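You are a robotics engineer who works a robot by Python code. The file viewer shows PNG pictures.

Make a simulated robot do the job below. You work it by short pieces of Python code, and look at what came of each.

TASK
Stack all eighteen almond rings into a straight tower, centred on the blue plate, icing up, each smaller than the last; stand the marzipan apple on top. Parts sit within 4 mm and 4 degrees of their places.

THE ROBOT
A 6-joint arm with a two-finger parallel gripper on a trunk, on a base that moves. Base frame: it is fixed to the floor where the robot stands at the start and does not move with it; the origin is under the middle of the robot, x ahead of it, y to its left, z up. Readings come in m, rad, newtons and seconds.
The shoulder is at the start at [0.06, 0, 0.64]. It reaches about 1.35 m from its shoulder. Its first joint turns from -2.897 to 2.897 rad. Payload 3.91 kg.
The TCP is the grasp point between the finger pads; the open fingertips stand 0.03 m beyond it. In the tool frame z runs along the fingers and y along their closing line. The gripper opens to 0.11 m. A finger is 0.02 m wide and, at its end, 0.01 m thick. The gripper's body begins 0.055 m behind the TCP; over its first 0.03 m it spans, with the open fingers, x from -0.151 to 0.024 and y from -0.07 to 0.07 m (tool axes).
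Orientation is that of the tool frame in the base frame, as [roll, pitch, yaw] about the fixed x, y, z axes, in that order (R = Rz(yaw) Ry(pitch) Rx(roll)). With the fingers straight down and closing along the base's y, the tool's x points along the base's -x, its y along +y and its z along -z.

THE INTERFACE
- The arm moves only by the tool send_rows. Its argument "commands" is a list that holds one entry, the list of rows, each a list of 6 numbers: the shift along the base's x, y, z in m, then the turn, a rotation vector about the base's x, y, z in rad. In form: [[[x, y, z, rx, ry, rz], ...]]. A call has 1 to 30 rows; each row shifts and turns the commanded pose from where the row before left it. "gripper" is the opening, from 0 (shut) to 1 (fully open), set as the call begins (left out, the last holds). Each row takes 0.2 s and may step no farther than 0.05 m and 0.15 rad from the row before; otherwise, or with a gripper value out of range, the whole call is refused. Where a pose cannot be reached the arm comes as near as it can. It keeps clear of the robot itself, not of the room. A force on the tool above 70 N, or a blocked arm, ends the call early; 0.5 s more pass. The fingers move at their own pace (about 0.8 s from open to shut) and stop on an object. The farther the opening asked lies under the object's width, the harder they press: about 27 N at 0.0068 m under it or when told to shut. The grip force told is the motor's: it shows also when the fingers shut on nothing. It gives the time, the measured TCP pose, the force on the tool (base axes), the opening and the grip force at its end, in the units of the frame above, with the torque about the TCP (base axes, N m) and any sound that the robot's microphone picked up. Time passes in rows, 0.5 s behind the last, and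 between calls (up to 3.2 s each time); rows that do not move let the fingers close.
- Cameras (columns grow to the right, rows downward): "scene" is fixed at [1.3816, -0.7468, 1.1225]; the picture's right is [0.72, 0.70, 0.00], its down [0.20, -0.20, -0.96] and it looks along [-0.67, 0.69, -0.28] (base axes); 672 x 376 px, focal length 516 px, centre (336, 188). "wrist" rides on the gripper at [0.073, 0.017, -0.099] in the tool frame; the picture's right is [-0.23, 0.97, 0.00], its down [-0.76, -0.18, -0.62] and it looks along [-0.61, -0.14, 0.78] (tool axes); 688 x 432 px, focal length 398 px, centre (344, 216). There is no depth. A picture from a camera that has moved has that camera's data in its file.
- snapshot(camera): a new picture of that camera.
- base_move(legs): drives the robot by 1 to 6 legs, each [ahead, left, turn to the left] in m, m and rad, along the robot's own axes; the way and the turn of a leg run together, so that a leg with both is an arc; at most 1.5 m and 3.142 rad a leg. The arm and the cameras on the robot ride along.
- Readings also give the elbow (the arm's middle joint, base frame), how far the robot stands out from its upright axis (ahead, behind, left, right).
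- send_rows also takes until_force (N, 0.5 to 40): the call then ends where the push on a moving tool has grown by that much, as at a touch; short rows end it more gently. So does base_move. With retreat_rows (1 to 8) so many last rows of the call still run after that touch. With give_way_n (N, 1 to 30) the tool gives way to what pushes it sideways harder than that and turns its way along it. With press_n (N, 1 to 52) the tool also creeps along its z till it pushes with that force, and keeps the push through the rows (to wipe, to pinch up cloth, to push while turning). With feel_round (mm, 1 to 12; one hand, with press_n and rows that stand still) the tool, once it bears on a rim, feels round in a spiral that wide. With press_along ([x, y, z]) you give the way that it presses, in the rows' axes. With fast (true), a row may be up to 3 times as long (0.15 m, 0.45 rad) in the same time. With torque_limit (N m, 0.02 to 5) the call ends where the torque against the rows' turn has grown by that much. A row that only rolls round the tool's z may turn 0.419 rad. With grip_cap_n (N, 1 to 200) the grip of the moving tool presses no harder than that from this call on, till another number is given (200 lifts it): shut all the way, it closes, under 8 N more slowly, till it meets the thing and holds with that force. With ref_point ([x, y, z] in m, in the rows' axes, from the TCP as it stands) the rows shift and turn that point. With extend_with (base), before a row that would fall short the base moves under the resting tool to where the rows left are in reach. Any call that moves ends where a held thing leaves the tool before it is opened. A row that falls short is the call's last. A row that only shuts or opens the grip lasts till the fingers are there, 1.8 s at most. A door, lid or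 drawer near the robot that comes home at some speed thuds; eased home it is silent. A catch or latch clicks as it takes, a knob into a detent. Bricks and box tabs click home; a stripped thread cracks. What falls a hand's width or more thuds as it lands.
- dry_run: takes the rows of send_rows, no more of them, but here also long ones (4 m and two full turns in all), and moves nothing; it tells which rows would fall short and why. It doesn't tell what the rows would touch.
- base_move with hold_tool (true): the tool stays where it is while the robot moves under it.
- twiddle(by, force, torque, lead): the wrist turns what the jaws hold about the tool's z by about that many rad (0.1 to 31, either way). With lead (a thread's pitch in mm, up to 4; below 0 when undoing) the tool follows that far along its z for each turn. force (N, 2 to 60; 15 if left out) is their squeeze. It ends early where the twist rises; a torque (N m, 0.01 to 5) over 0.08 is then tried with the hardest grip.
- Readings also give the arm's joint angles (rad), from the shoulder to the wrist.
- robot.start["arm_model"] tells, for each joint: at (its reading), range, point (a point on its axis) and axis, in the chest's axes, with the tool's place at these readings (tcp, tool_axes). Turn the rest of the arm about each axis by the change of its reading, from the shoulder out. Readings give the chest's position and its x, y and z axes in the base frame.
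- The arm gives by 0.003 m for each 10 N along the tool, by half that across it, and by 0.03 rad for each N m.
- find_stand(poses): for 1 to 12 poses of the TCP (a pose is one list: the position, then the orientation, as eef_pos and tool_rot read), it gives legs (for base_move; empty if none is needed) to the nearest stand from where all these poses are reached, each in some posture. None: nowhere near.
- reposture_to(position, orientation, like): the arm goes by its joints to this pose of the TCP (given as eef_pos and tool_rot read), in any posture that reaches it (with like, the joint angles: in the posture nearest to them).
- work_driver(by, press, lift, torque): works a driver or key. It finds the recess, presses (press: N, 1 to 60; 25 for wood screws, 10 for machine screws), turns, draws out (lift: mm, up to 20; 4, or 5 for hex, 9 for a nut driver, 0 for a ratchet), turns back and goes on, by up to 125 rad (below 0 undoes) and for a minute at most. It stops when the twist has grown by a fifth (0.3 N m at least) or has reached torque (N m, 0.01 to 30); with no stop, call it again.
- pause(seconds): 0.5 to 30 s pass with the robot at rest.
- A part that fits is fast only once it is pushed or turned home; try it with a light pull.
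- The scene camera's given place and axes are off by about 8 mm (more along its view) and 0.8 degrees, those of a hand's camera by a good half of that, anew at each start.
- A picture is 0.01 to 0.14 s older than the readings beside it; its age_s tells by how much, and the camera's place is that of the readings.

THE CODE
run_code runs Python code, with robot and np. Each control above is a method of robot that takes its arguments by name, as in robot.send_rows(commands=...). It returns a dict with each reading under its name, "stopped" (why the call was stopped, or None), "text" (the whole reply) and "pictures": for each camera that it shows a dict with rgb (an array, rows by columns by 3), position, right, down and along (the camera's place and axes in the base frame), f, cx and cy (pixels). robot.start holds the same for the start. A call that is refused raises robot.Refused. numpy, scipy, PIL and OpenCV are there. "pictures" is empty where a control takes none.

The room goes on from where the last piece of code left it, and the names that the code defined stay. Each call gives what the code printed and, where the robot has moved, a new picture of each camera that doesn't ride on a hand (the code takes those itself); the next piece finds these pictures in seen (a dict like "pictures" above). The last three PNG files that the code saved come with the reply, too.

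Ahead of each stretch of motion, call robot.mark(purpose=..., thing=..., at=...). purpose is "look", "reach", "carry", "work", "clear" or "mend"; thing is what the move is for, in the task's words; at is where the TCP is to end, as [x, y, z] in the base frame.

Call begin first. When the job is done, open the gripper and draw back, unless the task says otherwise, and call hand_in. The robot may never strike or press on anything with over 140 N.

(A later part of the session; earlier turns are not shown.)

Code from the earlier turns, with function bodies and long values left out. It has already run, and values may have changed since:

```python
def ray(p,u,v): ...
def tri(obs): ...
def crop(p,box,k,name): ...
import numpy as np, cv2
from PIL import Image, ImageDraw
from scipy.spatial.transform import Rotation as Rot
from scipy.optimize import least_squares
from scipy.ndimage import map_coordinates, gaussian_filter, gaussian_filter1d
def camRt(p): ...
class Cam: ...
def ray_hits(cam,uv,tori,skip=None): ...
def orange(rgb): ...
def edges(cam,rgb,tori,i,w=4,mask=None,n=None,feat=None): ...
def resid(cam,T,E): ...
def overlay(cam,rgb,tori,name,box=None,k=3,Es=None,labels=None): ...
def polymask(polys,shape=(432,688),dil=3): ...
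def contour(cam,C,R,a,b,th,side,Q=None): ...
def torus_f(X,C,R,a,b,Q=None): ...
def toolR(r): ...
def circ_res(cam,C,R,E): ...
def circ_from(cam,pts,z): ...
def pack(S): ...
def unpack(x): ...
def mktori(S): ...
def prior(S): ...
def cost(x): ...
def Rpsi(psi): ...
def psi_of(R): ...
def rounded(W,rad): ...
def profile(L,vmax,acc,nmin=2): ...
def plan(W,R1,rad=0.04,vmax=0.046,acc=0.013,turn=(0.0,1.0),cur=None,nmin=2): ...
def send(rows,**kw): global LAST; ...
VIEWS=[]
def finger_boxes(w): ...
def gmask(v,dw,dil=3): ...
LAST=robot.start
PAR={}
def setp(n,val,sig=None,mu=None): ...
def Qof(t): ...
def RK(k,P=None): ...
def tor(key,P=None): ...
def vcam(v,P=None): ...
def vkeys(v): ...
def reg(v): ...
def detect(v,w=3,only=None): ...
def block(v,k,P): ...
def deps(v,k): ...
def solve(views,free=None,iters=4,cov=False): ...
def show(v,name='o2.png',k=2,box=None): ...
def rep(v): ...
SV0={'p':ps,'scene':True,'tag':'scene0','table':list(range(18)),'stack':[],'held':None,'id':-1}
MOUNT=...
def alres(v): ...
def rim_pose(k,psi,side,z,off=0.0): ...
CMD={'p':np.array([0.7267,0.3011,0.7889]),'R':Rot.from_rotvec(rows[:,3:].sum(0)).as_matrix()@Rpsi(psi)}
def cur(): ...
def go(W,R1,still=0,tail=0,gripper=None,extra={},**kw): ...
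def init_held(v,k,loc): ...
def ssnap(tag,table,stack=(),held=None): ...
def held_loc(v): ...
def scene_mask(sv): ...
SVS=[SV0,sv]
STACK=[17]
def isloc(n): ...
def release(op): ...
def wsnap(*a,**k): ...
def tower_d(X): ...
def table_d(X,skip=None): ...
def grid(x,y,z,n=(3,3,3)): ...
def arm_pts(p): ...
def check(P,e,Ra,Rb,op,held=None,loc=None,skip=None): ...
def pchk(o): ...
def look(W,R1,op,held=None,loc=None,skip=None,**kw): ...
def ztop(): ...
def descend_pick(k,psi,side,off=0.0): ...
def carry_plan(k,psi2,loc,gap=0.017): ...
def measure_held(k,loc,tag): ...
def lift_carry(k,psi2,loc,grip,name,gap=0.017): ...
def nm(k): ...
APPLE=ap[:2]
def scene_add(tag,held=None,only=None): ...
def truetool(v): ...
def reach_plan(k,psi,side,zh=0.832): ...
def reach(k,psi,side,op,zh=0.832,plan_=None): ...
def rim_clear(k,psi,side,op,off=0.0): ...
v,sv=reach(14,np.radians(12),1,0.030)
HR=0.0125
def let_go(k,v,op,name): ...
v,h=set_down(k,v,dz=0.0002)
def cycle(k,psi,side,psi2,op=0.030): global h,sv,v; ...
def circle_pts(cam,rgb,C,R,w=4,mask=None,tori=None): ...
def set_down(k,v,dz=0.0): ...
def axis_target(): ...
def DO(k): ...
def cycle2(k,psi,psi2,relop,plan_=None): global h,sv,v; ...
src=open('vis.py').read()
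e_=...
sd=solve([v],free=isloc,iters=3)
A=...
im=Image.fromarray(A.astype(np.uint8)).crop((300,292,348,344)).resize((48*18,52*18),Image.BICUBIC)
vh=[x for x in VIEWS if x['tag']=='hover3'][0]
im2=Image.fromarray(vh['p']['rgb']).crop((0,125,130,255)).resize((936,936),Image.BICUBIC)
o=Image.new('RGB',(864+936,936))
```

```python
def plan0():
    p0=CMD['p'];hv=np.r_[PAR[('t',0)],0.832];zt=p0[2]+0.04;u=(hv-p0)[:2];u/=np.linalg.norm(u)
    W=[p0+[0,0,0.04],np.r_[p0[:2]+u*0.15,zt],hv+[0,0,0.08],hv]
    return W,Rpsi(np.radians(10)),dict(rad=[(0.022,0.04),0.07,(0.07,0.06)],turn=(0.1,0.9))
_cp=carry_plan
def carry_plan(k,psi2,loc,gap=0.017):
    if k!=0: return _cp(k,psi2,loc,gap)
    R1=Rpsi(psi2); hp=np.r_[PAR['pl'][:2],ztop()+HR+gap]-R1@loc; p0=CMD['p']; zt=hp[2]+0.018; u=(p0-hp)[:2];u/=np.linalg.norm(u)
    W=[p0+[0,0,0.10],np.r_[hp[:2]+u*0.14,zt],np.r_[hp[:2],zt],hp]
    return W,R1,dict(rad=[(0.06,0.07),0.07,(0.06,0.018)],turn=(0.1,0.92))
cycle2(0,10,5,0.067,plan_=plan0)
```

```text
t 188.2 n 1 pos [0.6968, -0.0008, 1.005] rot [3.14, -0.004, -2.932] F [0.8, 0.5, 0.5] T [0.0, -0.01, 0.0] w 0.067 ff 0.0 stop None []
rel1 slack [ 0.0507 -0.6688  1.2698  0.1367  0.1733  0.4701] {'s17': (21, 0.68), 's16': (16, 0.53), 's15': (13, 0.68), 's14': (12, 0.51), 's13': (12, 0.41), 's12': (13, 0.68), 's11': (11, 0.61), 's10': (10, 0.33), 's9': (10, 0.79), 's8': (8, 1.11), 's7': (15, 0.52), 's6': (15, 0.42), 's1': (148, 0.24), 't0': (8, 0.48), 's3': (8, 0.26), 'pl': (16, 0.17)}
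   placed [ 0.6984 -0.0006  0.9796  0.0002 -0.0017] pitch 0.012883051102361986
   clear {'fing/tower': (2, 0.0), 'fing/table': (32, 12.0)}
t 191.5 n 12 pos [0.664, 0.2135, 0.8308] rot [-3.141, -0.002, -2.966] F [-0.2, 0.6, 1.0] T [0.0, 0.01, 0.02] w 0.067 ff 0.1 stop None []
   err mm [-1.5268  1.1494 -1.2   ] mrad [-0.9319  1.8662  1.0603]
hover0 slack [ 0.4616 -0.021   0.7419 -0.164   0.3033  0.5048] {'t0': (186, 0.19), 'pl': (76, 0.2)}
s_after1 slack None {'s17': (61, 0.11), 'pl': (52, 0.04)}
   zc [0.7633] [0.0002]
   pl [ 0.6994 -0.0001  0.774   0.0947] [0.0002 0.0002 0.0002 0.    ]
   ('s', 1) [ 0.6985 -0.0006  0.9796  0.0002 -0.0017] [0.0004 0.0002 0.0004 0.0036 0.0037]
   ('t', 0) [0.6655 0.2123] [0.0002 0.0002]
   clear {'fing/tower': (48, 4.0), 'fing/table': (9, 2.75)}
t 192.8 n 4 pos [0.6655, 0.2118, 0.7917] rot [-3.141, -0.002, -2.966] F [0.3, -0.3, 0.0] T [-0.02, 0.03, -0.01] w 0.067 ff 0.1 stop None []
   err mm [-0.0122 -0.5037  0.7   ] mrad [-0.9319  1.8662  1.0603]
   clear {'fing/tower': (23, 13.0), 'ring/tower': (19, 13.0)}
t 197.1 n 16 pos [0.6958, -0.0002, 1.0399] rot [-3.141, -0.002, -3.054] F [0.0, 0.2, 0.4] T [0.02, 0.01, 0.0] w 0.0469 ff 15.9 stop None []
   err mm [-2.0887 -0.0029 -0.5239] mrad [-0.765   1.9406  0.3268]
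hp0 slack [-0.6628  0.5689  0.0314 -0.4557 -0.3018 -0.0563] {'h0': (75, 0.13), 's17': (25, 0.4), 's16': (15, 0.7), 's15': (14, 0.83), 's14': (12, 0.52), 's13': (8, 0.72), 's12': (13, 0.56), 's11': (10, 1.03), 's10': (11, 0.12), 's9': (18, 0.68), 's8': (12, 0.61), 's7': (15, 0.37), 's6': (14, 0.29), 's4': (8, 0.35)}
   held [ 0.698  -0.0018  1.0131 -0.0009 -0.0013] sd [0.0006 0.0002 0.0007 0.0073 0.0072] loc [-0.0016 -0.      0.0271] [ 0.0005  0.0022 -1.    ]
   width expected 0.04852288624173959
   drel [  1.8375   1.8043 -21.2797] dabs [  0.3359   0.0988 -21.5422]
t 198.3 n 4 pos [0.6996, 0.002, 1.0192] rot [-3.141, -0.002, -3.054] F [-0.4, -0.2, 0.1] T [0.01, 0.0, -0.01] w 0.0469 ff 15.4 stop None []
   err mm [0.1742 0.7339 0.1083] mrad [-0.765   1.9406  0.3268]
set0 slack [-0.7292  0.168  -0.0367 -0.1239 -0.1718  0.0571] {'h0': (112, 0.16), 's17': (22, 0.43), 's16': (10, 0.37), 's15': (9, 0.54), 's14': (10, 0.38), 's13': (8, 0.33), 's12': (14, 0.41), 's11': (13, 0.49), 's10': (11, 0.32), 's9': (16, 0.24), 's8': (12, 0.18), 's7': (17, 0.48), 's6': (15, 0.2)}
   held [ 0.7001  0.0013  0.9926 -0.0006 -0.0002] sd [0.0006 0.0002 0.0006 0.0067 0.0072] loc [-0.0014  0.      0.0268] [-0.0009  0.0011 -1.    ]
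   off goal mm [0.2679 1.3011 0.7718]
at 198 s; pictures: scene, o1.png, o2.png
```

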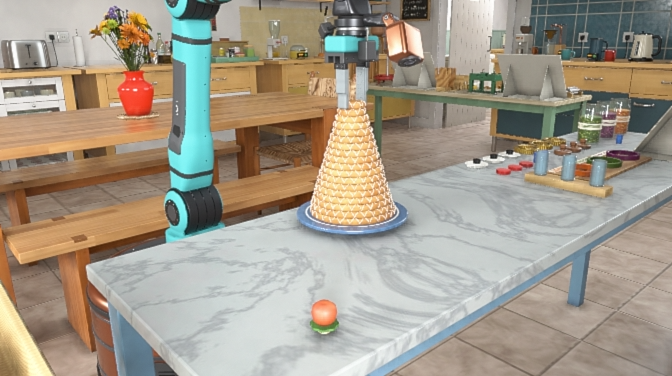

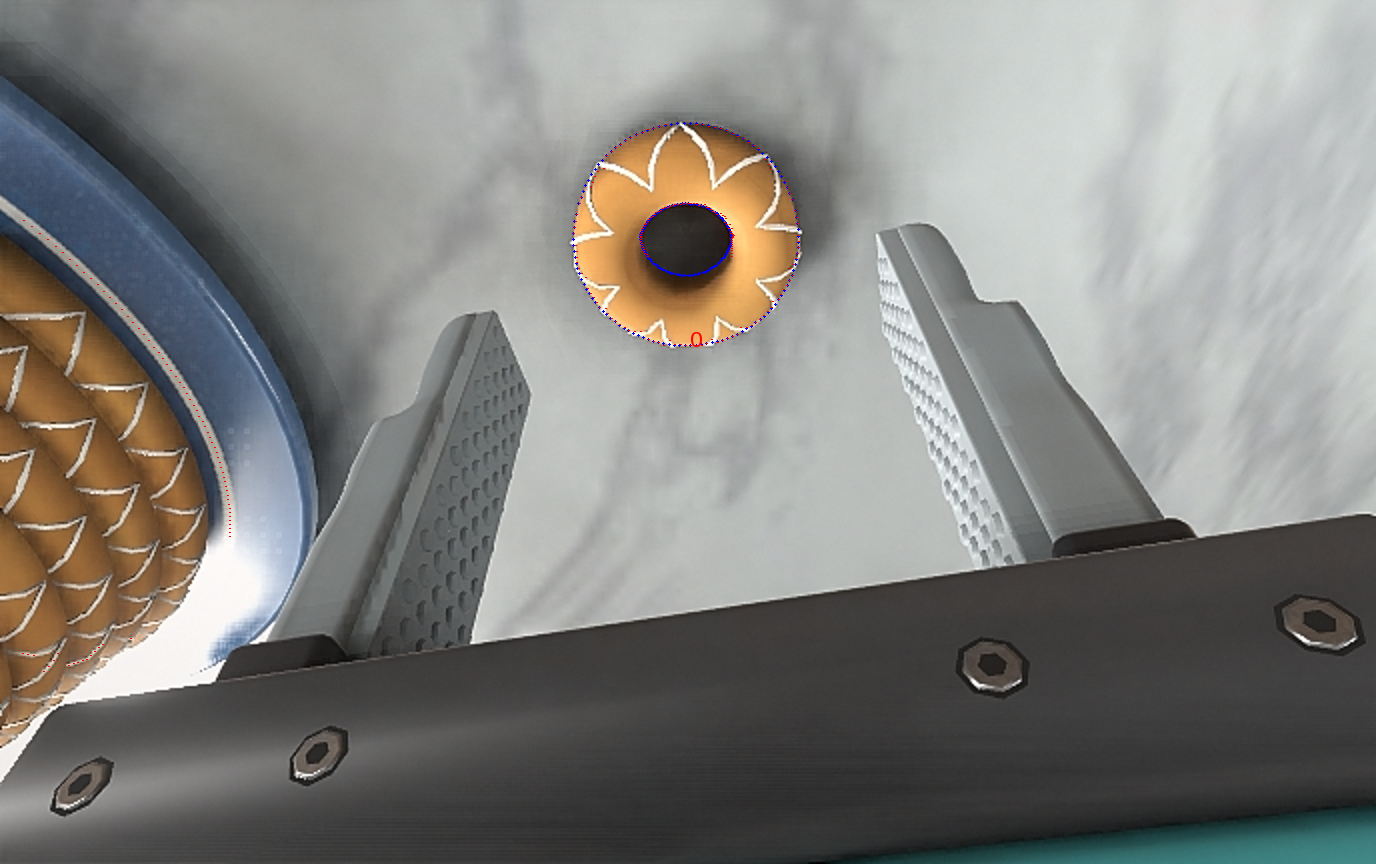

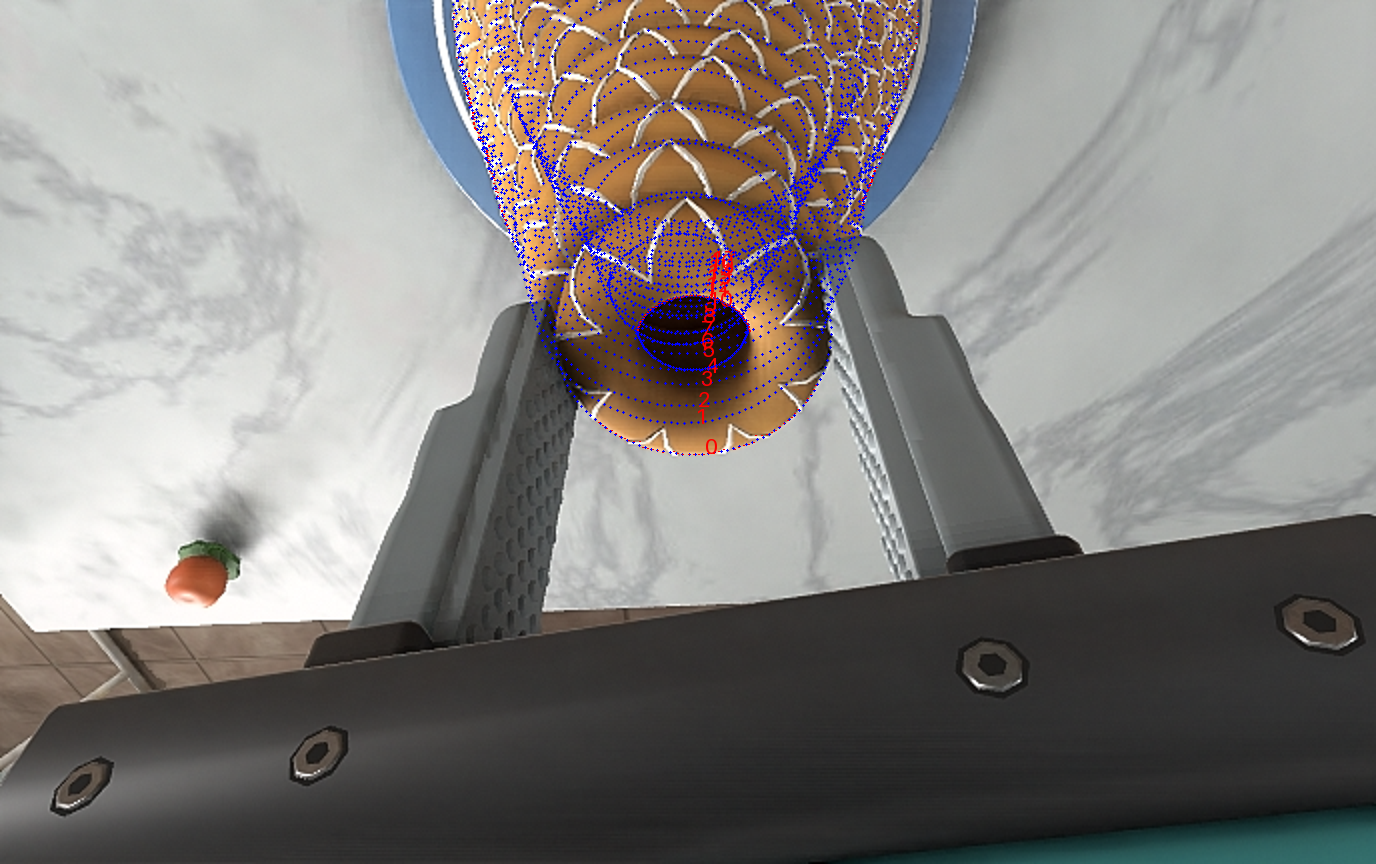

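```python
robot.mark(purpose='carry',thing=nm(0),at=(CMD['p']+[-0.0007,-0.0014,0]).tolist())
loc=held_loc(v)[0]
r=go([CMD['p']+[-0.0007,-0.0014,0]],CMD['R'],nmin=1)
v,h=measure_held(0,loc,'set0b')
Image.fromarray(v['p']['rgb']).crop((200,0,500,260)).resize((1200,1040),Image.BICUBIC).save('o2.png')
# apple: triangulate the red body and the collar
def redmask(rgb):
    x=rgb.astype(float);R_,G,B=x[...,0],x[...,1],x[...,2]
    return (R_-G>45)&((G-B)<0.62*(R_-G))
obs=[]
for x in [SV0]+[x for x in VIEWS if x['tag'] in('hover3','set2','set1','set0','hp0')]:
    c=vcam(x);u=c.proj(np.r_[APPLE,0.785]);m=redmask(x['p']['rgb']).astype(np.uint8)
    n,lab,st,ce=cv2.connectedComponentsWithStats(m);j=1+np.argmin(np.linalg.norm(ce[1:]-u,axis=1)+1e3*(st[1:,4]<80))
    pts=np.argwhere(lab==j)[:,::-1];hull=cv2.convexHull(pts.astype(np.int32));mm=np.zeros_like(m);cv2.fillConvexPoly(mm,hull,1)
    P_=np.argwhere(mm)[:,::-1];d=c.ray(P_[:,0],P_[:,1]);w_=(d@c.R[:,2])**3;dm=(d*w_[:,None]).sum(0);dm/=np.linalg.norm(dm)
    obs.append((c.t,dm,np.sqrt(w_.sum()/np.pi)/c.f));print(x['tag'],u,ce[j],st[j,4])
A_=sum(np.eye(3)-np.outer(d,d) for t,d,_ in obs);b_=sum((np.eye(3)-np.outer(d,d))@t for t,d,_ in obs);X=np.linalg.solve(A_,b_)
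print(X,[(round(np.linalg.norm(np.cross(X-t,d))*1000,1),round(a*np.linalg.norm(X-t)*1000,1)) for t,d,a in obs])
AC=X
```

```text
t 199.1 n 1 pos [0.6986, -0.0004, 1.0197] rot [-3.141, 0.0, -3.054] F [-0.2, 0.4, 0.1] T [-0.02, 0.02, 0.03] w 0.0469 ff 15.7 stop None []
   err mm [-0.1258 -0.2661  0.6083] mrad [-0.5904 -0.0517  0.3262]
set0b slack [ 0.2984 -0.3825  0.3564  0.1508  0.4622  0.2913] {'h0': (112, 0.17), 's17': (20, 0.31), 's16': (12, 0.36), 's15': (11, 0.36), 's14': (11, 0.42), 's13': (10, 0.33), 's12': (15, 0.19), 's11': (13, 0.49), 's9': (13, 0.55), 's8': (9, 0.26), 's7': (17, 0.52), 's6': (14, 0.36), 's5': (8, 0.57)}
   held [ 0.6992  0.0001  0.992  -0.0003  0.0004] sd [0.0006 0.0002 0.0006 0.0067 0.0072] loc [-0.0014 -0.      0.0268] [ 0.0009  0.0017 -1.    ]
scene0 [323.422  315.0953] [323.8205 311.4103] 468
hover3 [ 46.2796 209.0742] [ 46.1693 193.4667] 5008
set2 [ 57.6926 297.175 ] [ 60.2148 291.6051] 633
set1 [ 47.3966 281.8669] [ 50.1979 277.2753] 672
hp0 [106.771  283.4429] [108.6614 278.3526] 502
set0 [ 96.1206 294.7647] [ 97.8995 289.9634] 547
[ 0.9621 -0.3396  0.7844] [(np.float64(0.6), np.float64(16.5)), (np.float64(0.4), np.float64(16.0)), (np.float64(0.7), np.float64(15.3)), (np.float64(0.3), np.float64(15.6)), (np.float64(0.4), np.float64(15.5)), (np.float64(0.2), np.float64(15.5))]
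at 199 s; pictures: scene, o2.png
```

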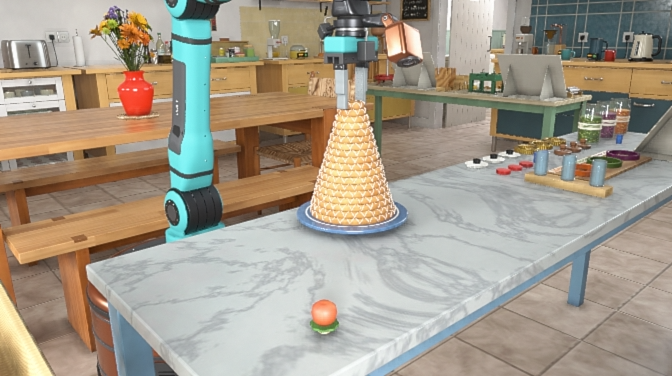

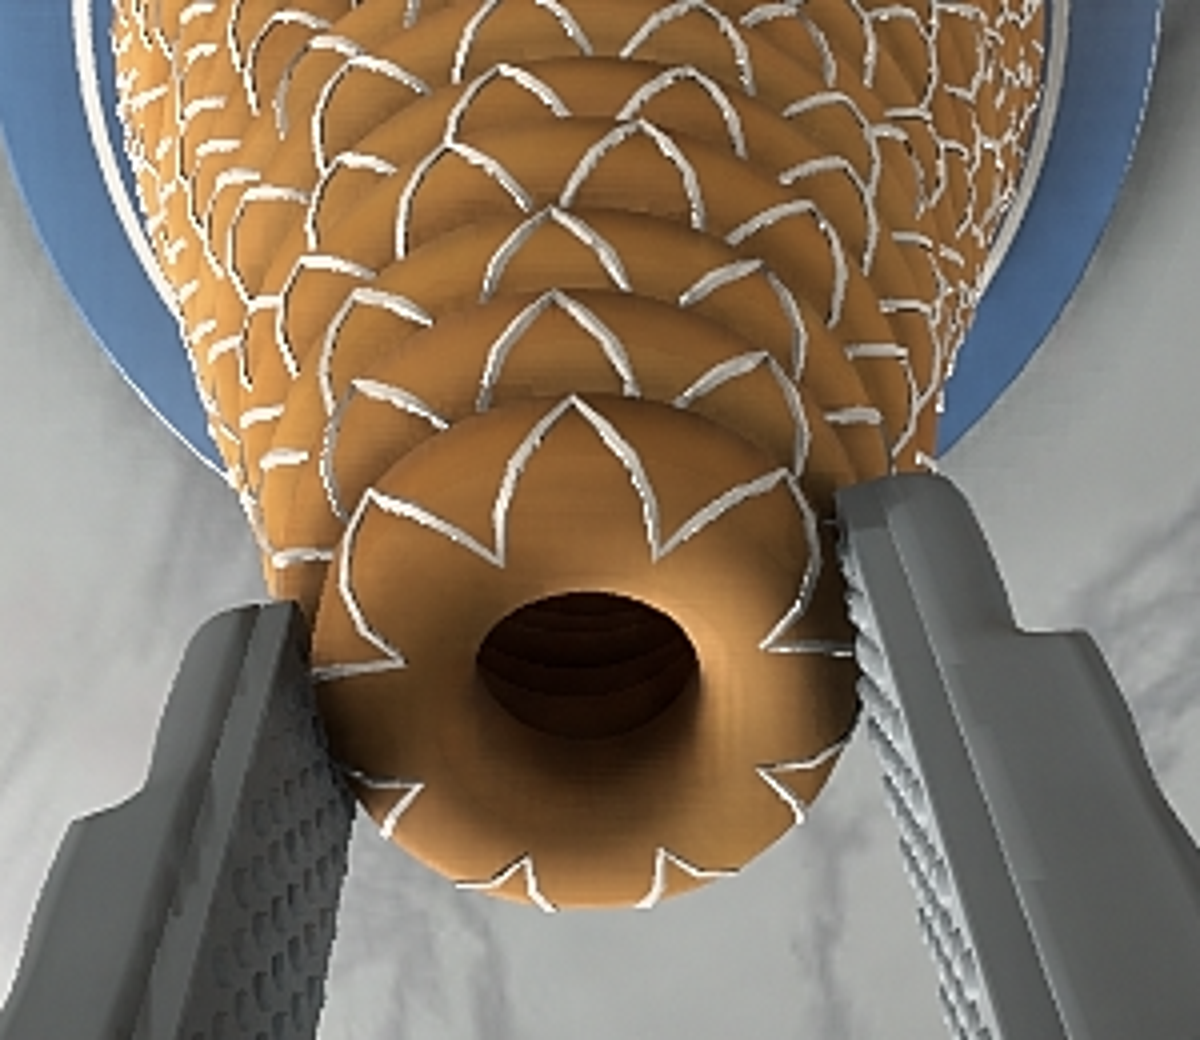

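```python
v=let_go(0,v,0.058,nm(0)); vrel0=v
APPLE=AC[:2].copy()
psi=np.radians(5)
p0=CMD['p'];hv=np.r_[AC[:2],0.848];zt=p0[2]+0.04;u=(hv-p0)[:2];u/=np.linalg.norm(u)
W=[p0+[0,0,0.04],np.r_[p0[:2]+u*0.10,zt],hv+[0,0,0.05],hv];kw=dict(rad=[(0.022,0.04),0.05,(0.07,0.05)])
o,n=look(W,Rpsi(psi),0.058,**kw)
assert o['fing/tower'][10:].min()>0.011 and o['body/tower'].min()>0.02 and o['arm/tower'].min()>0.03
robot.mark(purpose='reach',thing='marzipan apple',at=[AC[0],AC[1],0.805])
r=go(W,Rpsi(psi),**kw)
va=wsnap('hoverA',[],stack=[])
sv=ssnap('s_full',[],STACK)
Image.fromarray(va['p']['rgb']).resize((1376,864),Image.BICUBIC).save('o2.png')
Image.fromarray(sv['p']['rgb']).crop((270,80,440,250)).resize((1020,1020),Image.BICUBIC).save('o1.png')
```

```text
t 199.6 n 1 pos [0.6982, -0.0005, 1.0194] rot [-3.141, -0.002, -3.054] F [0.1, 0.2, 0.1] T [0.03, 0.01, -0.02] w 0.0576 ff 0.1 stop None []
rel0 slack [-0.1005 -0.3561  0.2056  0.1927  0.3187  0.2838] {'s17': (21, 0.39), 's16': (13, 0.51), 's15': (12, 0.54), 's14': (11, 0.55), 's13': (12, 0.45), 's12': (15, 0.41), 's11': (13, 0.55), 's9': (11, 0.45), 's8': (9, 0.27), 's7': (15, 0.56), 's6': (14, 0.37), 's0': (120, 0.15)}
   placed [ 0.699  -0.0004  0.9919 -0.0001 -0.0001] pitch 0.012227038729557327
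   clear {'fing/tower': (2, 0.0), 'fing/table': (7, 15.0)}
t 203.1 n 15 pos [0.9621, -0.3403, 0.8481] rot [3.14, -0.002, -3.054] F [-0.3, 0.2, 0.6] T [-0.01, 0.0, 0.02] w 0.0576 ff 0.1 stop None []
   err mm [-0.0389 -0.7249  0.1   ] mrad [1.4119 2.1314 0.3246]
at 203 s; pictures: scene, o2.png, o1.png
```

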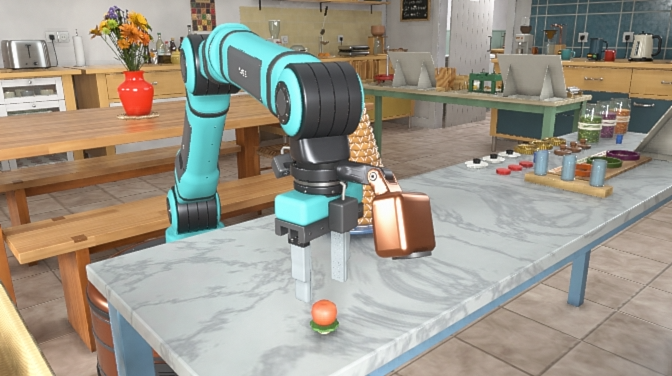

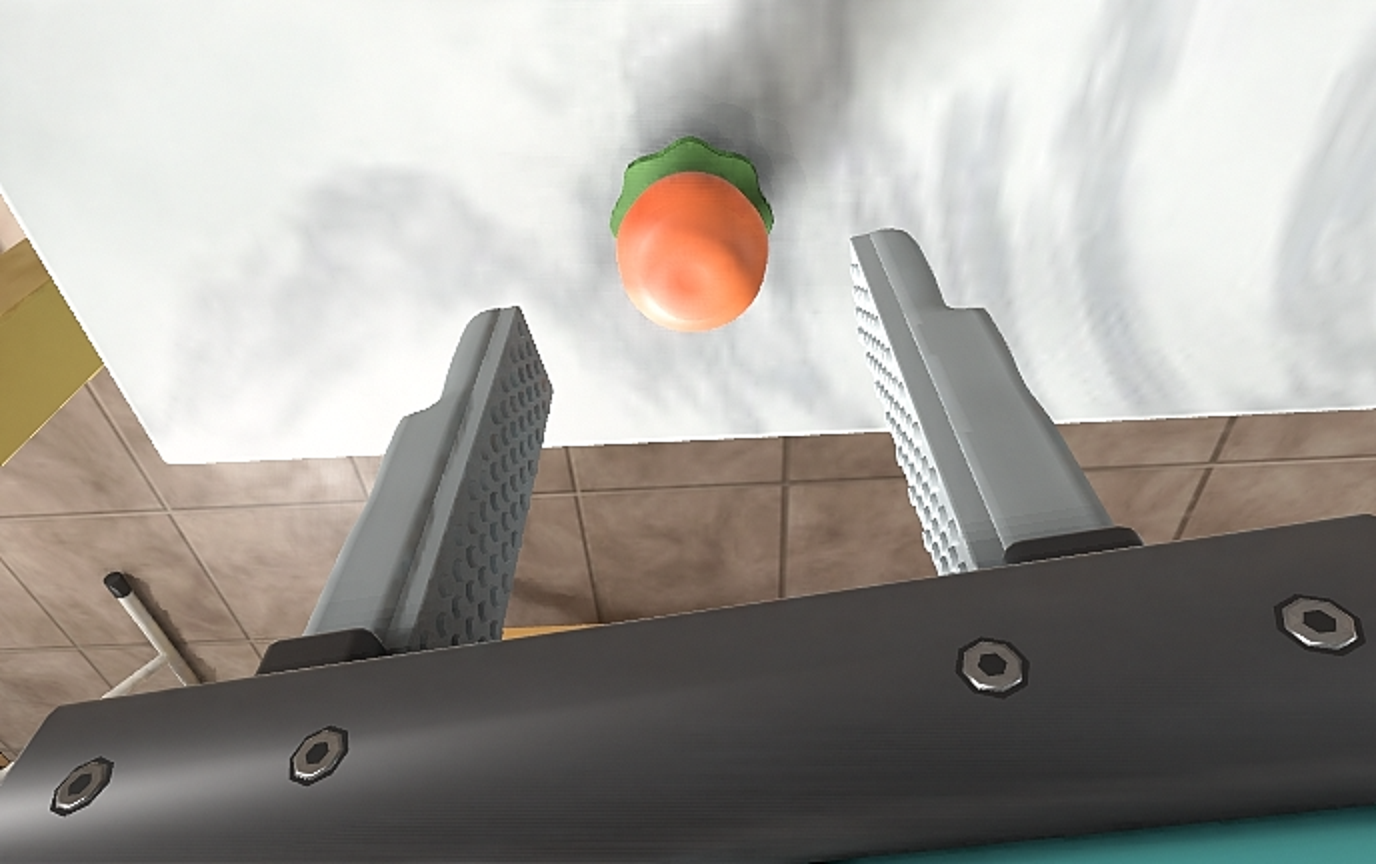

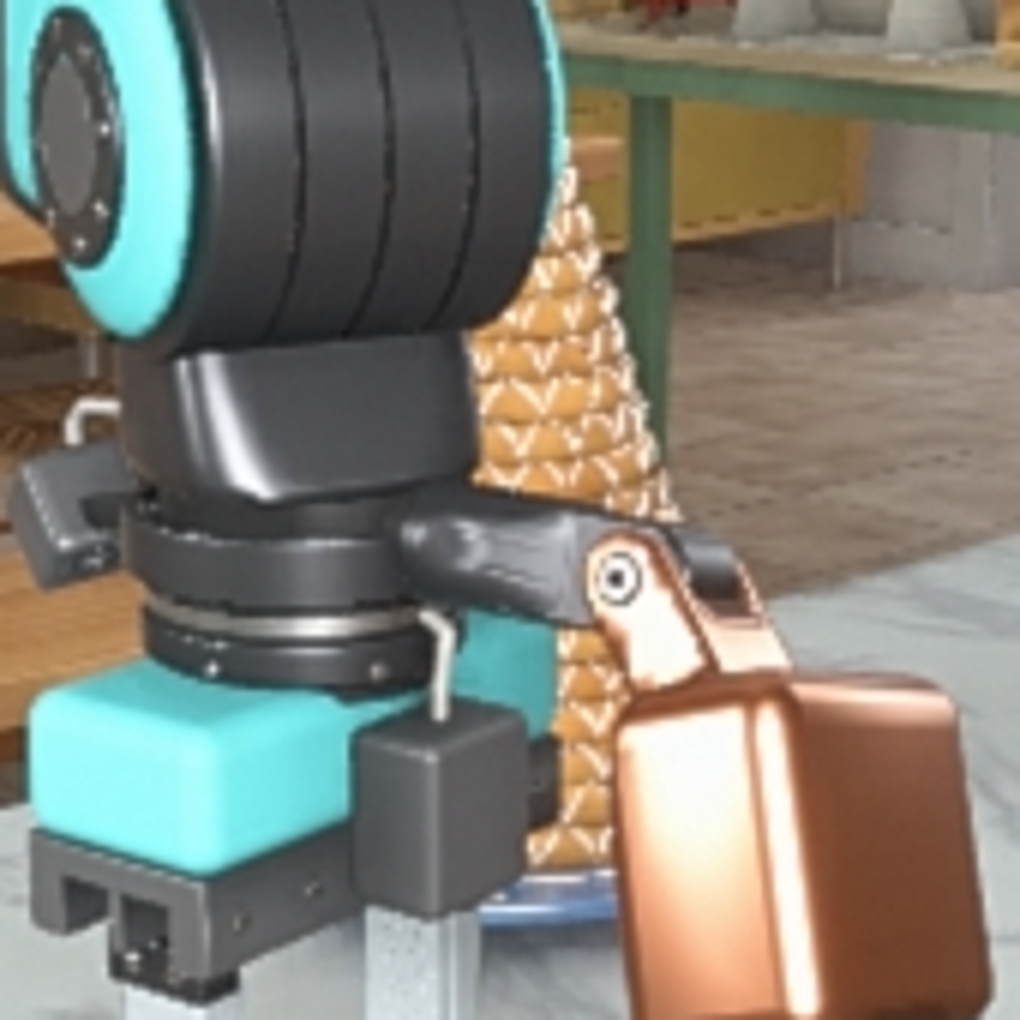

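```python
KN=np.radians(np.arange(-75,76,15))
def a_h(al,H): 
    from scipy.interpolate import CubicSpline
    return CubicSpline(KN,H)(al)
def body_sil(cam,C,H,Q,phi):
    v=C-cam.t;D=np.linalg.norm(v);w=v/D;e1=np.cross(w,cam.R[:,1]);e1/=np.linalg.norm(e1);e2=np.cross(w,e1)
    m=np.cos(phi)[:,None]*e1+np.sin(phi)[:,None]*e2;h=np.full(len(phi),0.016)
    for _ in range(3):
        n=m*np.sqrt(1-(h/D)**2)[:,None]-w*(h/D)[:,None]; al=np.arcsin(np.clip(n@Q[:,2],-1,1)); h=a_h(al,H)
    dh=(a_h(al+1e-3,H)-a_h(al-1e-3,H))/2e-3
    t=Q[:,2]-n*(n@Q[:,2])[:,None];t/=np.linalg.norm(t,axis=1,keepdims=True)
    return C+n*h[:,None]+t*dh[:,None],n
def collar_sil(cam,C,K,Q,th):
    # K: mean radius, lobe height, phase, z of top face, thickness
    r=K[0]+K[1]*np.cos(8*(th-K[2]));dr=-8*K[1]*np.sin(8*(th-K[2]))
    er=np.stack([np.cos(th),np.sin(th),0*th],-1)@Q.T;et=np.stack([-np.sin(th),np.cos(th),0*th],-1)@Q.T
    nr=er*r[:,None]-et*dr[:,None];P=C+er*r[:,None]
    front=((cam.t-P)*nr).sum(1)>0
    P=P+Q[:,2]*(K[3]-K[4]*front)[:,None]
    tg=et*r[:,None]+er*dr[:,None];n=np.cross(tg,P-cam.t);n/=np.linalg.norm(n,axis=1,keepdims=True)
    n*=np.sign((n*nr).sum(1))[:,None]
    return P,n
def a_edges(cam,rgb,fn,F,mask,w=3,thr=10,extra=None):
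    t=np.linspace(0,2*np.pi,160,endpoint=False);P,n=fn(t);uv=cam.proj(P);nn=(n@cam.R)[:,:2];nn/=np.linalg.norm(nn,axis=1,keepdims=True)
    s=np.arange(-w-2,w+2.01,.25);out=[];H_,W_=F.shape
    for k in range(len(t)):
        q=uv[k]+s[:,None]*nn[k]
        if q.min()<1 or q[:,0].max()>W_-2 or q[:,1].max()>H_-2: continue
        if mask is not None and mask[np.round(q[:,1]).astype(int),np.round(q[:,0]).astype(int)].any(): continue
        pr=map_coordinates(F,[q[:,1],q[:,0]],order=1);g=-gaussian_filter1d(pr,2.5,order=1)*4;g[:8]=0;g[-8:]=0;j=int(g.argmax())
        if g[j]<thr or j<=8 or j>=len(s)-9: continue
        if extra is not None and not extra(q[j-8],q[j+8]): continue
        sj=s[j]+0.125*(g[j-1]-g[j+1])/(g[j-1]-2*g[j]+g[j+1]);out.append((t[k],0,*(uv[k]+sj*nn[k]),*nn[k],g[j]))
    return np.array(out).reshape(-1,7)
def a_detect(cam,rgb,C,H,K,Q,mask,w):
    x=rgb.astype(float);px=lambda q:x[int(round(q[1])),int(round(q[0]))]
    Eb=a_edges(cam,rgb,lambda t:body_sil(cam,C,H,Q,t),(2*x[...,0]-x[...,1]-x[...,2])/2,mask,w)
    Ec=a_edges(cam,rgb,lambda t:collar_sil(cam,C,K,Q,t),-x[...,0],mask,w,extra=lambda a,b:px(a)[1]>px(a)[0]+6 and px(a)[1]>px(a)[2]+6 and not px(b)[0]>px(b)[1]*1.6)
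    return Eb,Ec
def a_res(cam,C,H,K,Q,Eb,Ec):
    o=[]
    if len(Eb): o.append(((Eb[:,2:4]-cam.proj(body_sil(cam,C,H,Q,Eb[:,0])[0]))*Eb[:,4:6]).sum(1))
    if len(Ec): o.append(((Ec[:,2:4]-cam.proj(collar_sil(cam,C,K,Q,Ec[:,0])[0]))*Ec[:,4:6]).sum(1))
    return np.concatenate(o) if o else np.zeros(0)
def a_draw(cam,rgb,C,H,K,Q,Es=(),half=60,k=7,peg=True):
    u=cam.proj(C+[0,0,-0.006]);box=(int(u[0]-half),int(u[1]-half),int(u[0]-half)+2*half,int(u[1]-half)+2*half)
    im=Image.fromarray(rgb).crop(box).resize((2*half*k,2*half*k),Image.BICUBIC);d=ImageDraw.Draw(im);t=np.linspace(0,6.283,100)
    pg=C+np.c_[0.0085*np.cos(t),0.0085*np.sin(t),0*t-0.0272]@Q.T
    for P in (body_sil(cam,C,H,Q,t)[0],collar_sil(cam,C,K,Q,t)[0],pg):
        for x,y in (cam.proj(P)+.5-box[:2])*k: d.ellipse([x-1.5,y-1.5,x+1.5,y+1.5],fill=(0,0,255))
    for E in Es:
        for x,y in (E[:,2:4]+.5-box[:2])*k: d.ellipse([x-1,y-1,x+1,y+1],fill=(0,0,0))
    return im
I3=np.eye(3)
AV=[(vcam(SV0),A.astype(np.uint8),None)]+[(vcam(x),x['p']['rgb'],gmask(x,PAR['dw'])) for x in VIEWS if x['tag'] in('hover3','hover1','set2','set0','hoverA')]
C=AC.copy();H=np.full(len(KN),0.016);K=np.array([0.0173,0.001,0.0,-0.016,0.002])
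def unp(x): return np.r_[x[:2],0.7842],x[2:13],x[13:18],np.r_[np.zeros((1,3)),x[18:].reshape(-1,3)]
x=np.r_[C[:2],H,K,np.zeros(3*(len(AV)-1))];x0=x.copy()
for w_ in (5,4,3,3):
    C,H,K,D=unp(x);EE=[a_detect(c,rgb,C+d,H,K,I3,m,min(w_,2) if i==0 else w_) for i,((c,rgb,m),d) in enumerate(zip(AV,D))]
    def f(x):
        C,H,K,D=unp(x)
        return np.concatenate([a_res(c,C+d,H,K,I3,*E) for (c,rgb,m),d,E in zip(AV,D,EE)]+[D.ravel()/0.0004,np.diff(H,2)/0.002,(H-0.016)/0.01,[(K[4]-0.002)/0.002]])
    best=None
    for ph in ((0,0.2,0.4,0.6) if w_==5 else (x[15],)):
        xx=x.copy();xx[15]=ph;r_=least_squares(f,xx,loss='soft_l1',f_scale=0.5,x_scale=np.r_[np.full(15,1e-3),0.05,np.full(len(x)-16,1e-3)])
        if best is None or r_.cost<best.cost: best=r_
    x=best.x
C,H,K,D=unp(x);print(C,H*1000,K,D*1000,[(len(a),len(b)) for a,b in EE])
o=Image.new('RGB',(1700,840));o.paste(a_draw(*AV[-1][:2],C+D[-1],H,K,I3,EE[-1]),(0,0));o.paste(a_draw(*AV[0][:2],C,H,K,I3,EE[0],28,15),(850,0));o.save('ap.png')
def to_tool(v,X):
    c=vcam(v);m=Cam(MOUNT,PAR['dw']);return m.t+m.R@(c.R.T@(X-c.t))
print('apple in tool',to_tool(va,C+D[-1]),'true tool',truetool(va)[0],CMD['p'])
```

```text
[ 0.9625 -0.3393  0.7842] [16.7419 16.1621 15.9663 16.4496 15.9115 16.1831 16.4984 17.3003 16.5763 15.2368 13.6692] [ 0.0179 -0.0008  0.2982 -0.0142  0.0028] [[ 0.      0.      0.    ]
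 [-0.1924  0.8529  1.6634]
 [-0.6266 -0.1959 -0.5376]
 [ 0.4558 -0.2745  0.1705]
 [-0.1996 -0.1757 -0.2156]
 [-1.4733 -1.1817  2.7684]] [(160, 93), (122, 89), (156, 95), (54, 36), (158, 94), (147, 84)]
apple in tool [-0.0022  0.0001  0.0626] true tool [ 0.9589 -0.3409  0.8496] [ 0.9621 -0.3396  0.848 ]
at 203 s; pictures: ap.png
```

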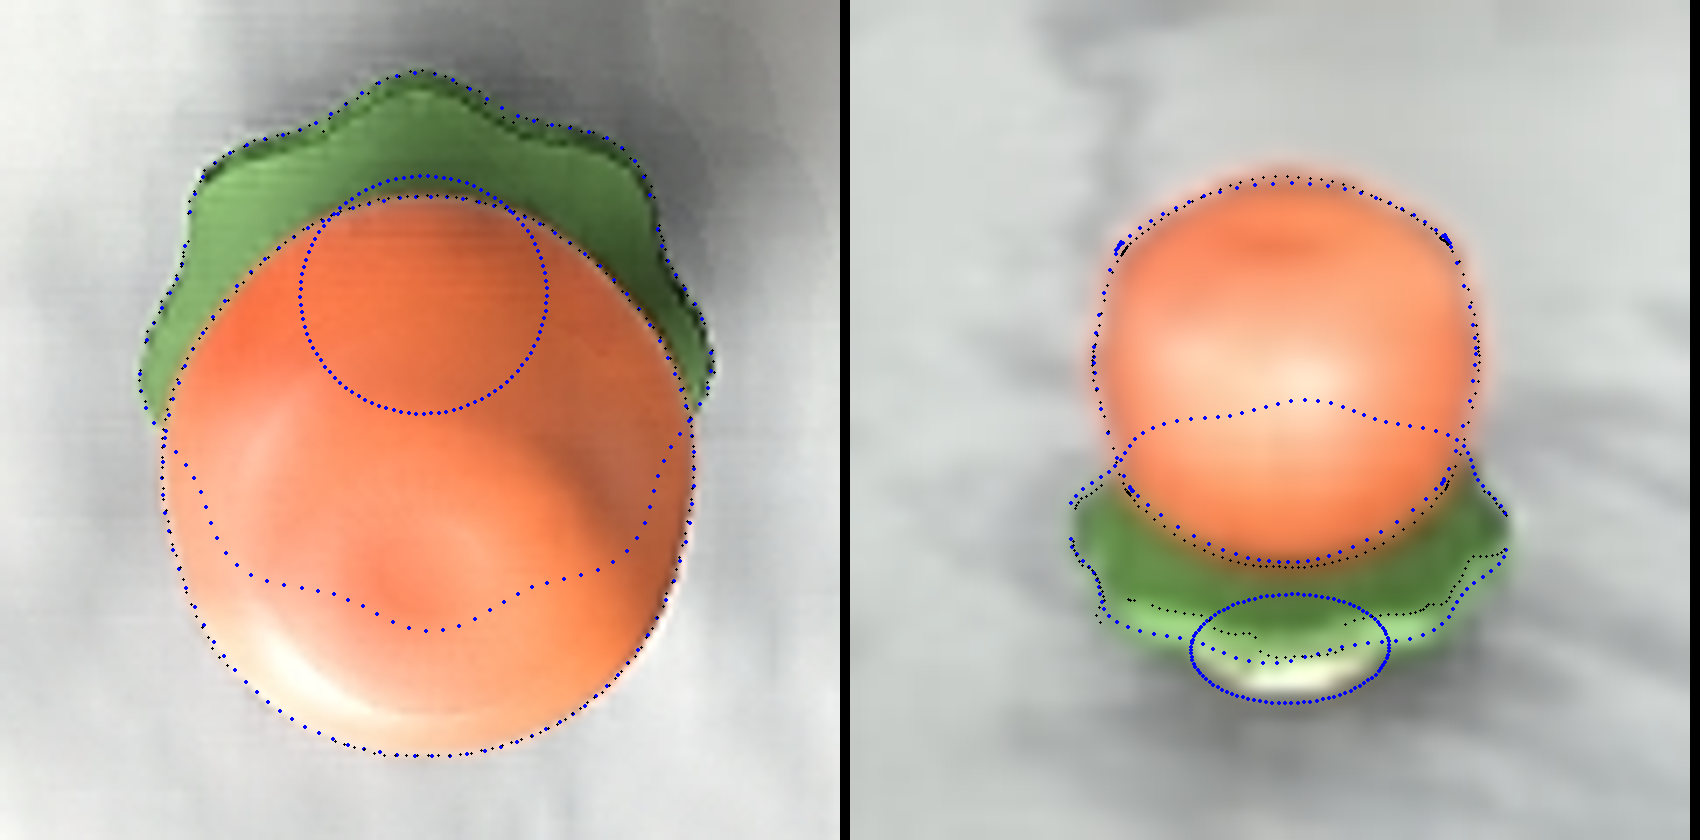

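```python
t_=CMD['p'].copy();t_[2]=0.806;t_[0]+=0.0005
r=go([t_],CMD['R'],vmax=0.02,acc=0.008)
vb=wsnap('atA',[],stack=[])
AV=AV+[(vcam(vb),vb['p']['rgb'],gmask(vb,PAR['dw']))]
def unp(x): return np.r_[x[:2],0.7842],x[2:13],x[13:18],np.r_[np.zeros((1,3)),x[19:].reshape(-1,3)]
x=np.r_[C[:2],H,K,0,D[1:].ravel(),D[-1]]
for w_ in (6,4,3,3):
    C,H,K,D=unp(x);EE=[a_detect(c,rgb,C+d,H,K,I3,m,min(w_,2) if i==0 else w_) for i,((c,rgb,m),d) in enumerate(zip(AV,D))]
    EE[0]=(EE[0][0],np.zeros((0,7)))
    def f(x):
        C,H,K,D=unp(x)
        R_=[a_res(c,C+d,H,K,I3,*E)*0.6 for (c,rgb,m),d,E in zip(AV,D,EE)];R_[0]=R_[0]-x[18]*1000
        return np.concatenate(R_+[D.ravel()/0.001*0.7,np.diff(H,2)/0.002,(H-0.016)/0.01,[(K[4]-0.0025)/0.002]])
    x=least_squares(f,x,loss='soft_l1',f_scale=1.0,x_scale=np.r_[np.full(15,1e-3),0.05,np.full(len(x)-16,1e-3)]).x
C,H,K,D=unp(x);print(C,H*1000,K,x[18]*1000,'\n',D*1000)
o=Image.new('RGB',(1700,840));o.paste(a_draw(*AV[-1][:2],C+D[-1],H,K,I3,EE[-1],84,5),(0,0));o.paste(a_draw(*AV[0][:2],C,H,K,I3,EE[0],28,15),(850,0));o.save('ap.png')
locA=to_tool(vb,C+D[-1]);print('apple in tool',locA,to_tool(va,C+D[-2]))
```

```text
t 204.6 n 5 pos [0.9624, -0.3408, 0.8052] rot [3.14, -0.002, -3.054] F [-0.4, -0.4, -0.4] T [0.01, -0.01, -0.03] w 0.0576 ff 0.1 stop None []
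   err mm [-0.2389 -1.2249 -0.8   ] mrad [1.4119 2.1314 0.3246]
[ 0.963  -0.3397  0.7842] [15.6679 15.831  16.0504 16.5634 15.9942 16.2013 16.4782 17.2506 16.5311 14.956  13.5977] [ 0.0178 -0.0008  0.2945 -0.0141  0.0032] 0.10103203195401833 
 [[ 0.      0.      0.    ]
 [-0.6005  1.0351  1.6954]
 [-0.42   -0.5962 -1.1431]
 [ 0.0106  0.2272  0.2901]
 [-0.0211 -0.5713 -0.8733]
 [-1.8319 -0.8496  2.7058]
 [-1.1028 -1.0751  0.9416]]
apple in tool [-0.0019  0.0006  0.0202] [-0.0024  0.0001  0.0627]
at 205 s; pictures: scene, ap.png
```

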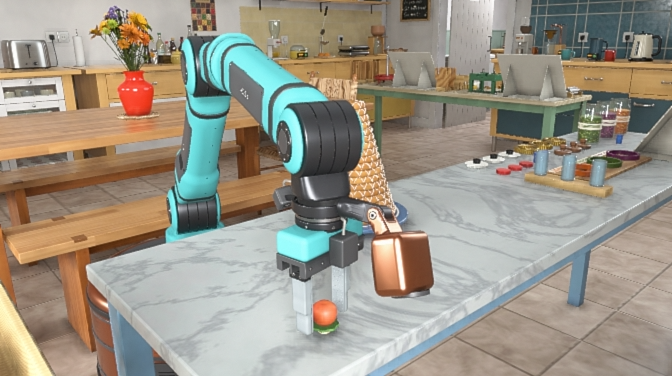

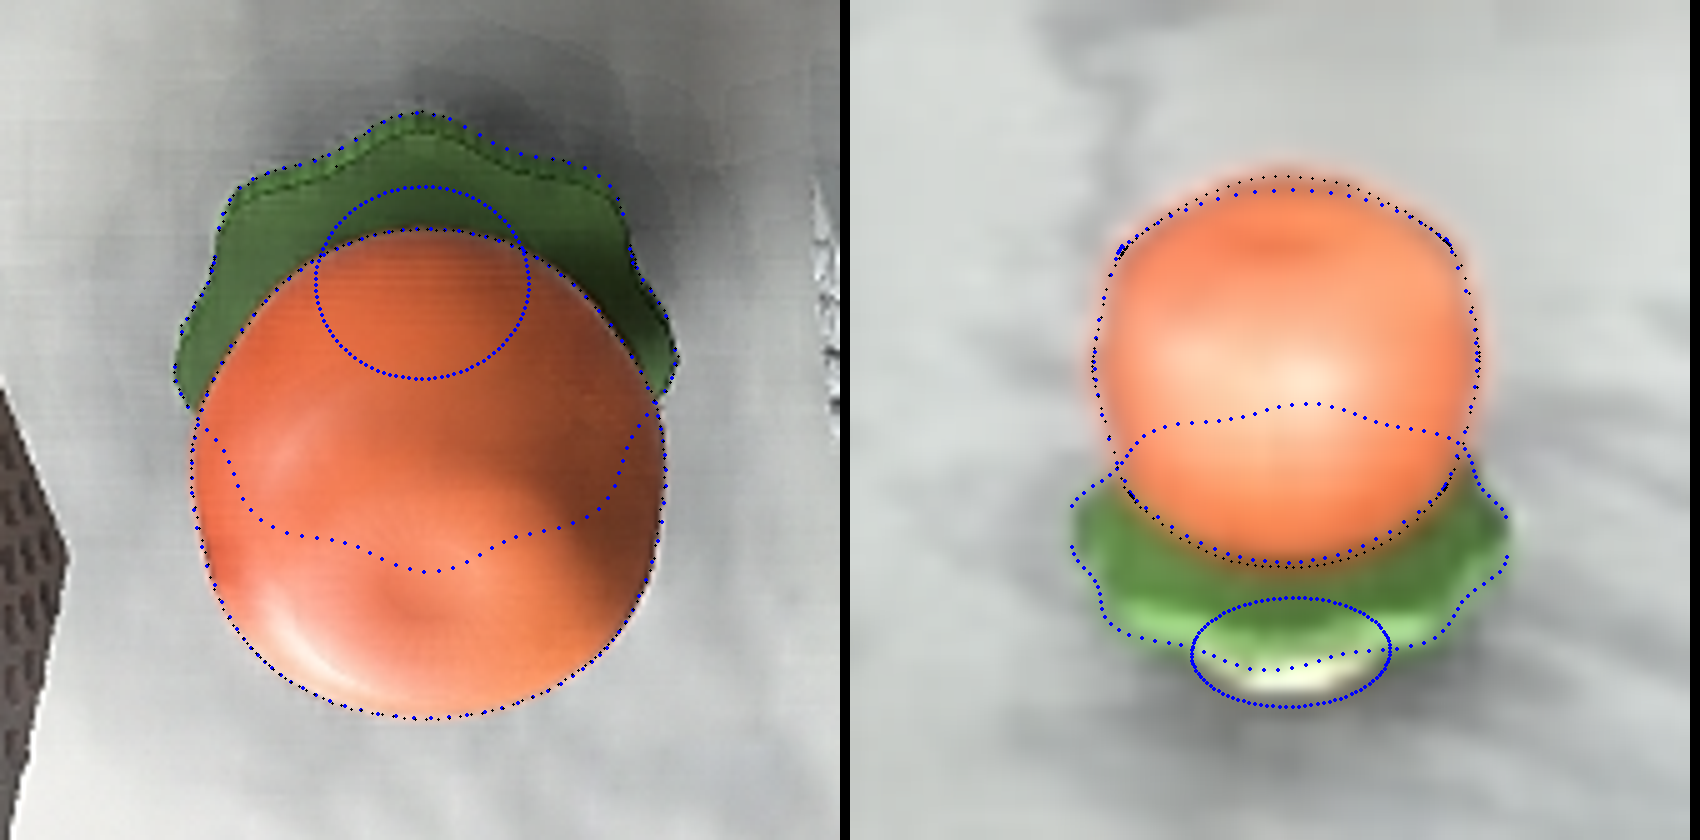

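```python
robot.mark(purpose='reach',thing='marzipan apple',at=CMD['p'].tolist())
r=send(np.zeros((1,6)),gripper=0.0285/0.11)
vc=wsnap('gripA',[],stack=[])
mc=Cam(MOUNT,PAR['dw'])
Rw=truetool(vb)[1]; Q0=Rw.T.copy()   # the apple's axes in the tool frame before the grip
def fit_apple(v,loc,Q,sig=(0.002,0.002,0.0003,0.05,0.05,0.2)):
    m=gmask(v,PAR['dw'],dil=2);y=np.zeros(6);g=lambda y:(loc+y[:3],Rot.from_rotvec(y[3:]).as_matrix()@Q)
    for w_ in (6,4,3):
        Cc,Qc=g(y);E=a_detect(mc,v['p']['rgb'],Cc,H,K,Qc,m,w_)
        y=least_squares(lambda y:np.r_[a_res(mc,g(y)[0],H,K,g(y)[1],*E)*0.6,y/np.array(sig)],y,loss='soft_l1',x_scale=1e-3*np.array([1,1,1,50,50,50])).x
    Cc,Qc=g(y);print('   apple',Cc,'turn deg',np.degrees(y[3:]),'peg end',Cc+Qc@[0,0,-0.027],len(E[0]),len(E[1]),np.median(abs(a_res(mc,Cc,H,K,Qc,*E))))
    return Cc,Qc,E
fit_apple(vb,locA,Q0)
Cg,Qg,E=fit_apple(vc,locA,Q0)
o=Image.new('RGB',(1700,840));o.paste(a_draw(mc,vb['p']['rgb'],locA,H,K,Q0,(),84,5),(0,0));o.paste(a_draw(mc,vc['p']['rgb'],locA,H,K,Q0,E,84,5),(850,0));o.save('ap.png')
```

```text
t 206.0 n 1 pos [0.9623, -0.3405, 0.8055] rot [3.138, -0.003, -3.053] F [-0.8, -0.3, -0.6] T [-0.01, -0.05, -0.01] w 0.0316 ff 10.6 stop None []
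   apple [-0.0018  0.0006  0.0202] turn deg [-0.1378 -0.2857  0.4879] peg end [-0.002   0.0006  0.0472] 160 71 0.170615923365841
   apple [-0.0017  0.0001  0.0203] turn deg [ 1.8743 -1.8796  1.3845] peg end [-0.0026 -0.0008  0.0473] 96 46 0.14942302144976327
at 206 s; pictures: scene, ap.png
```

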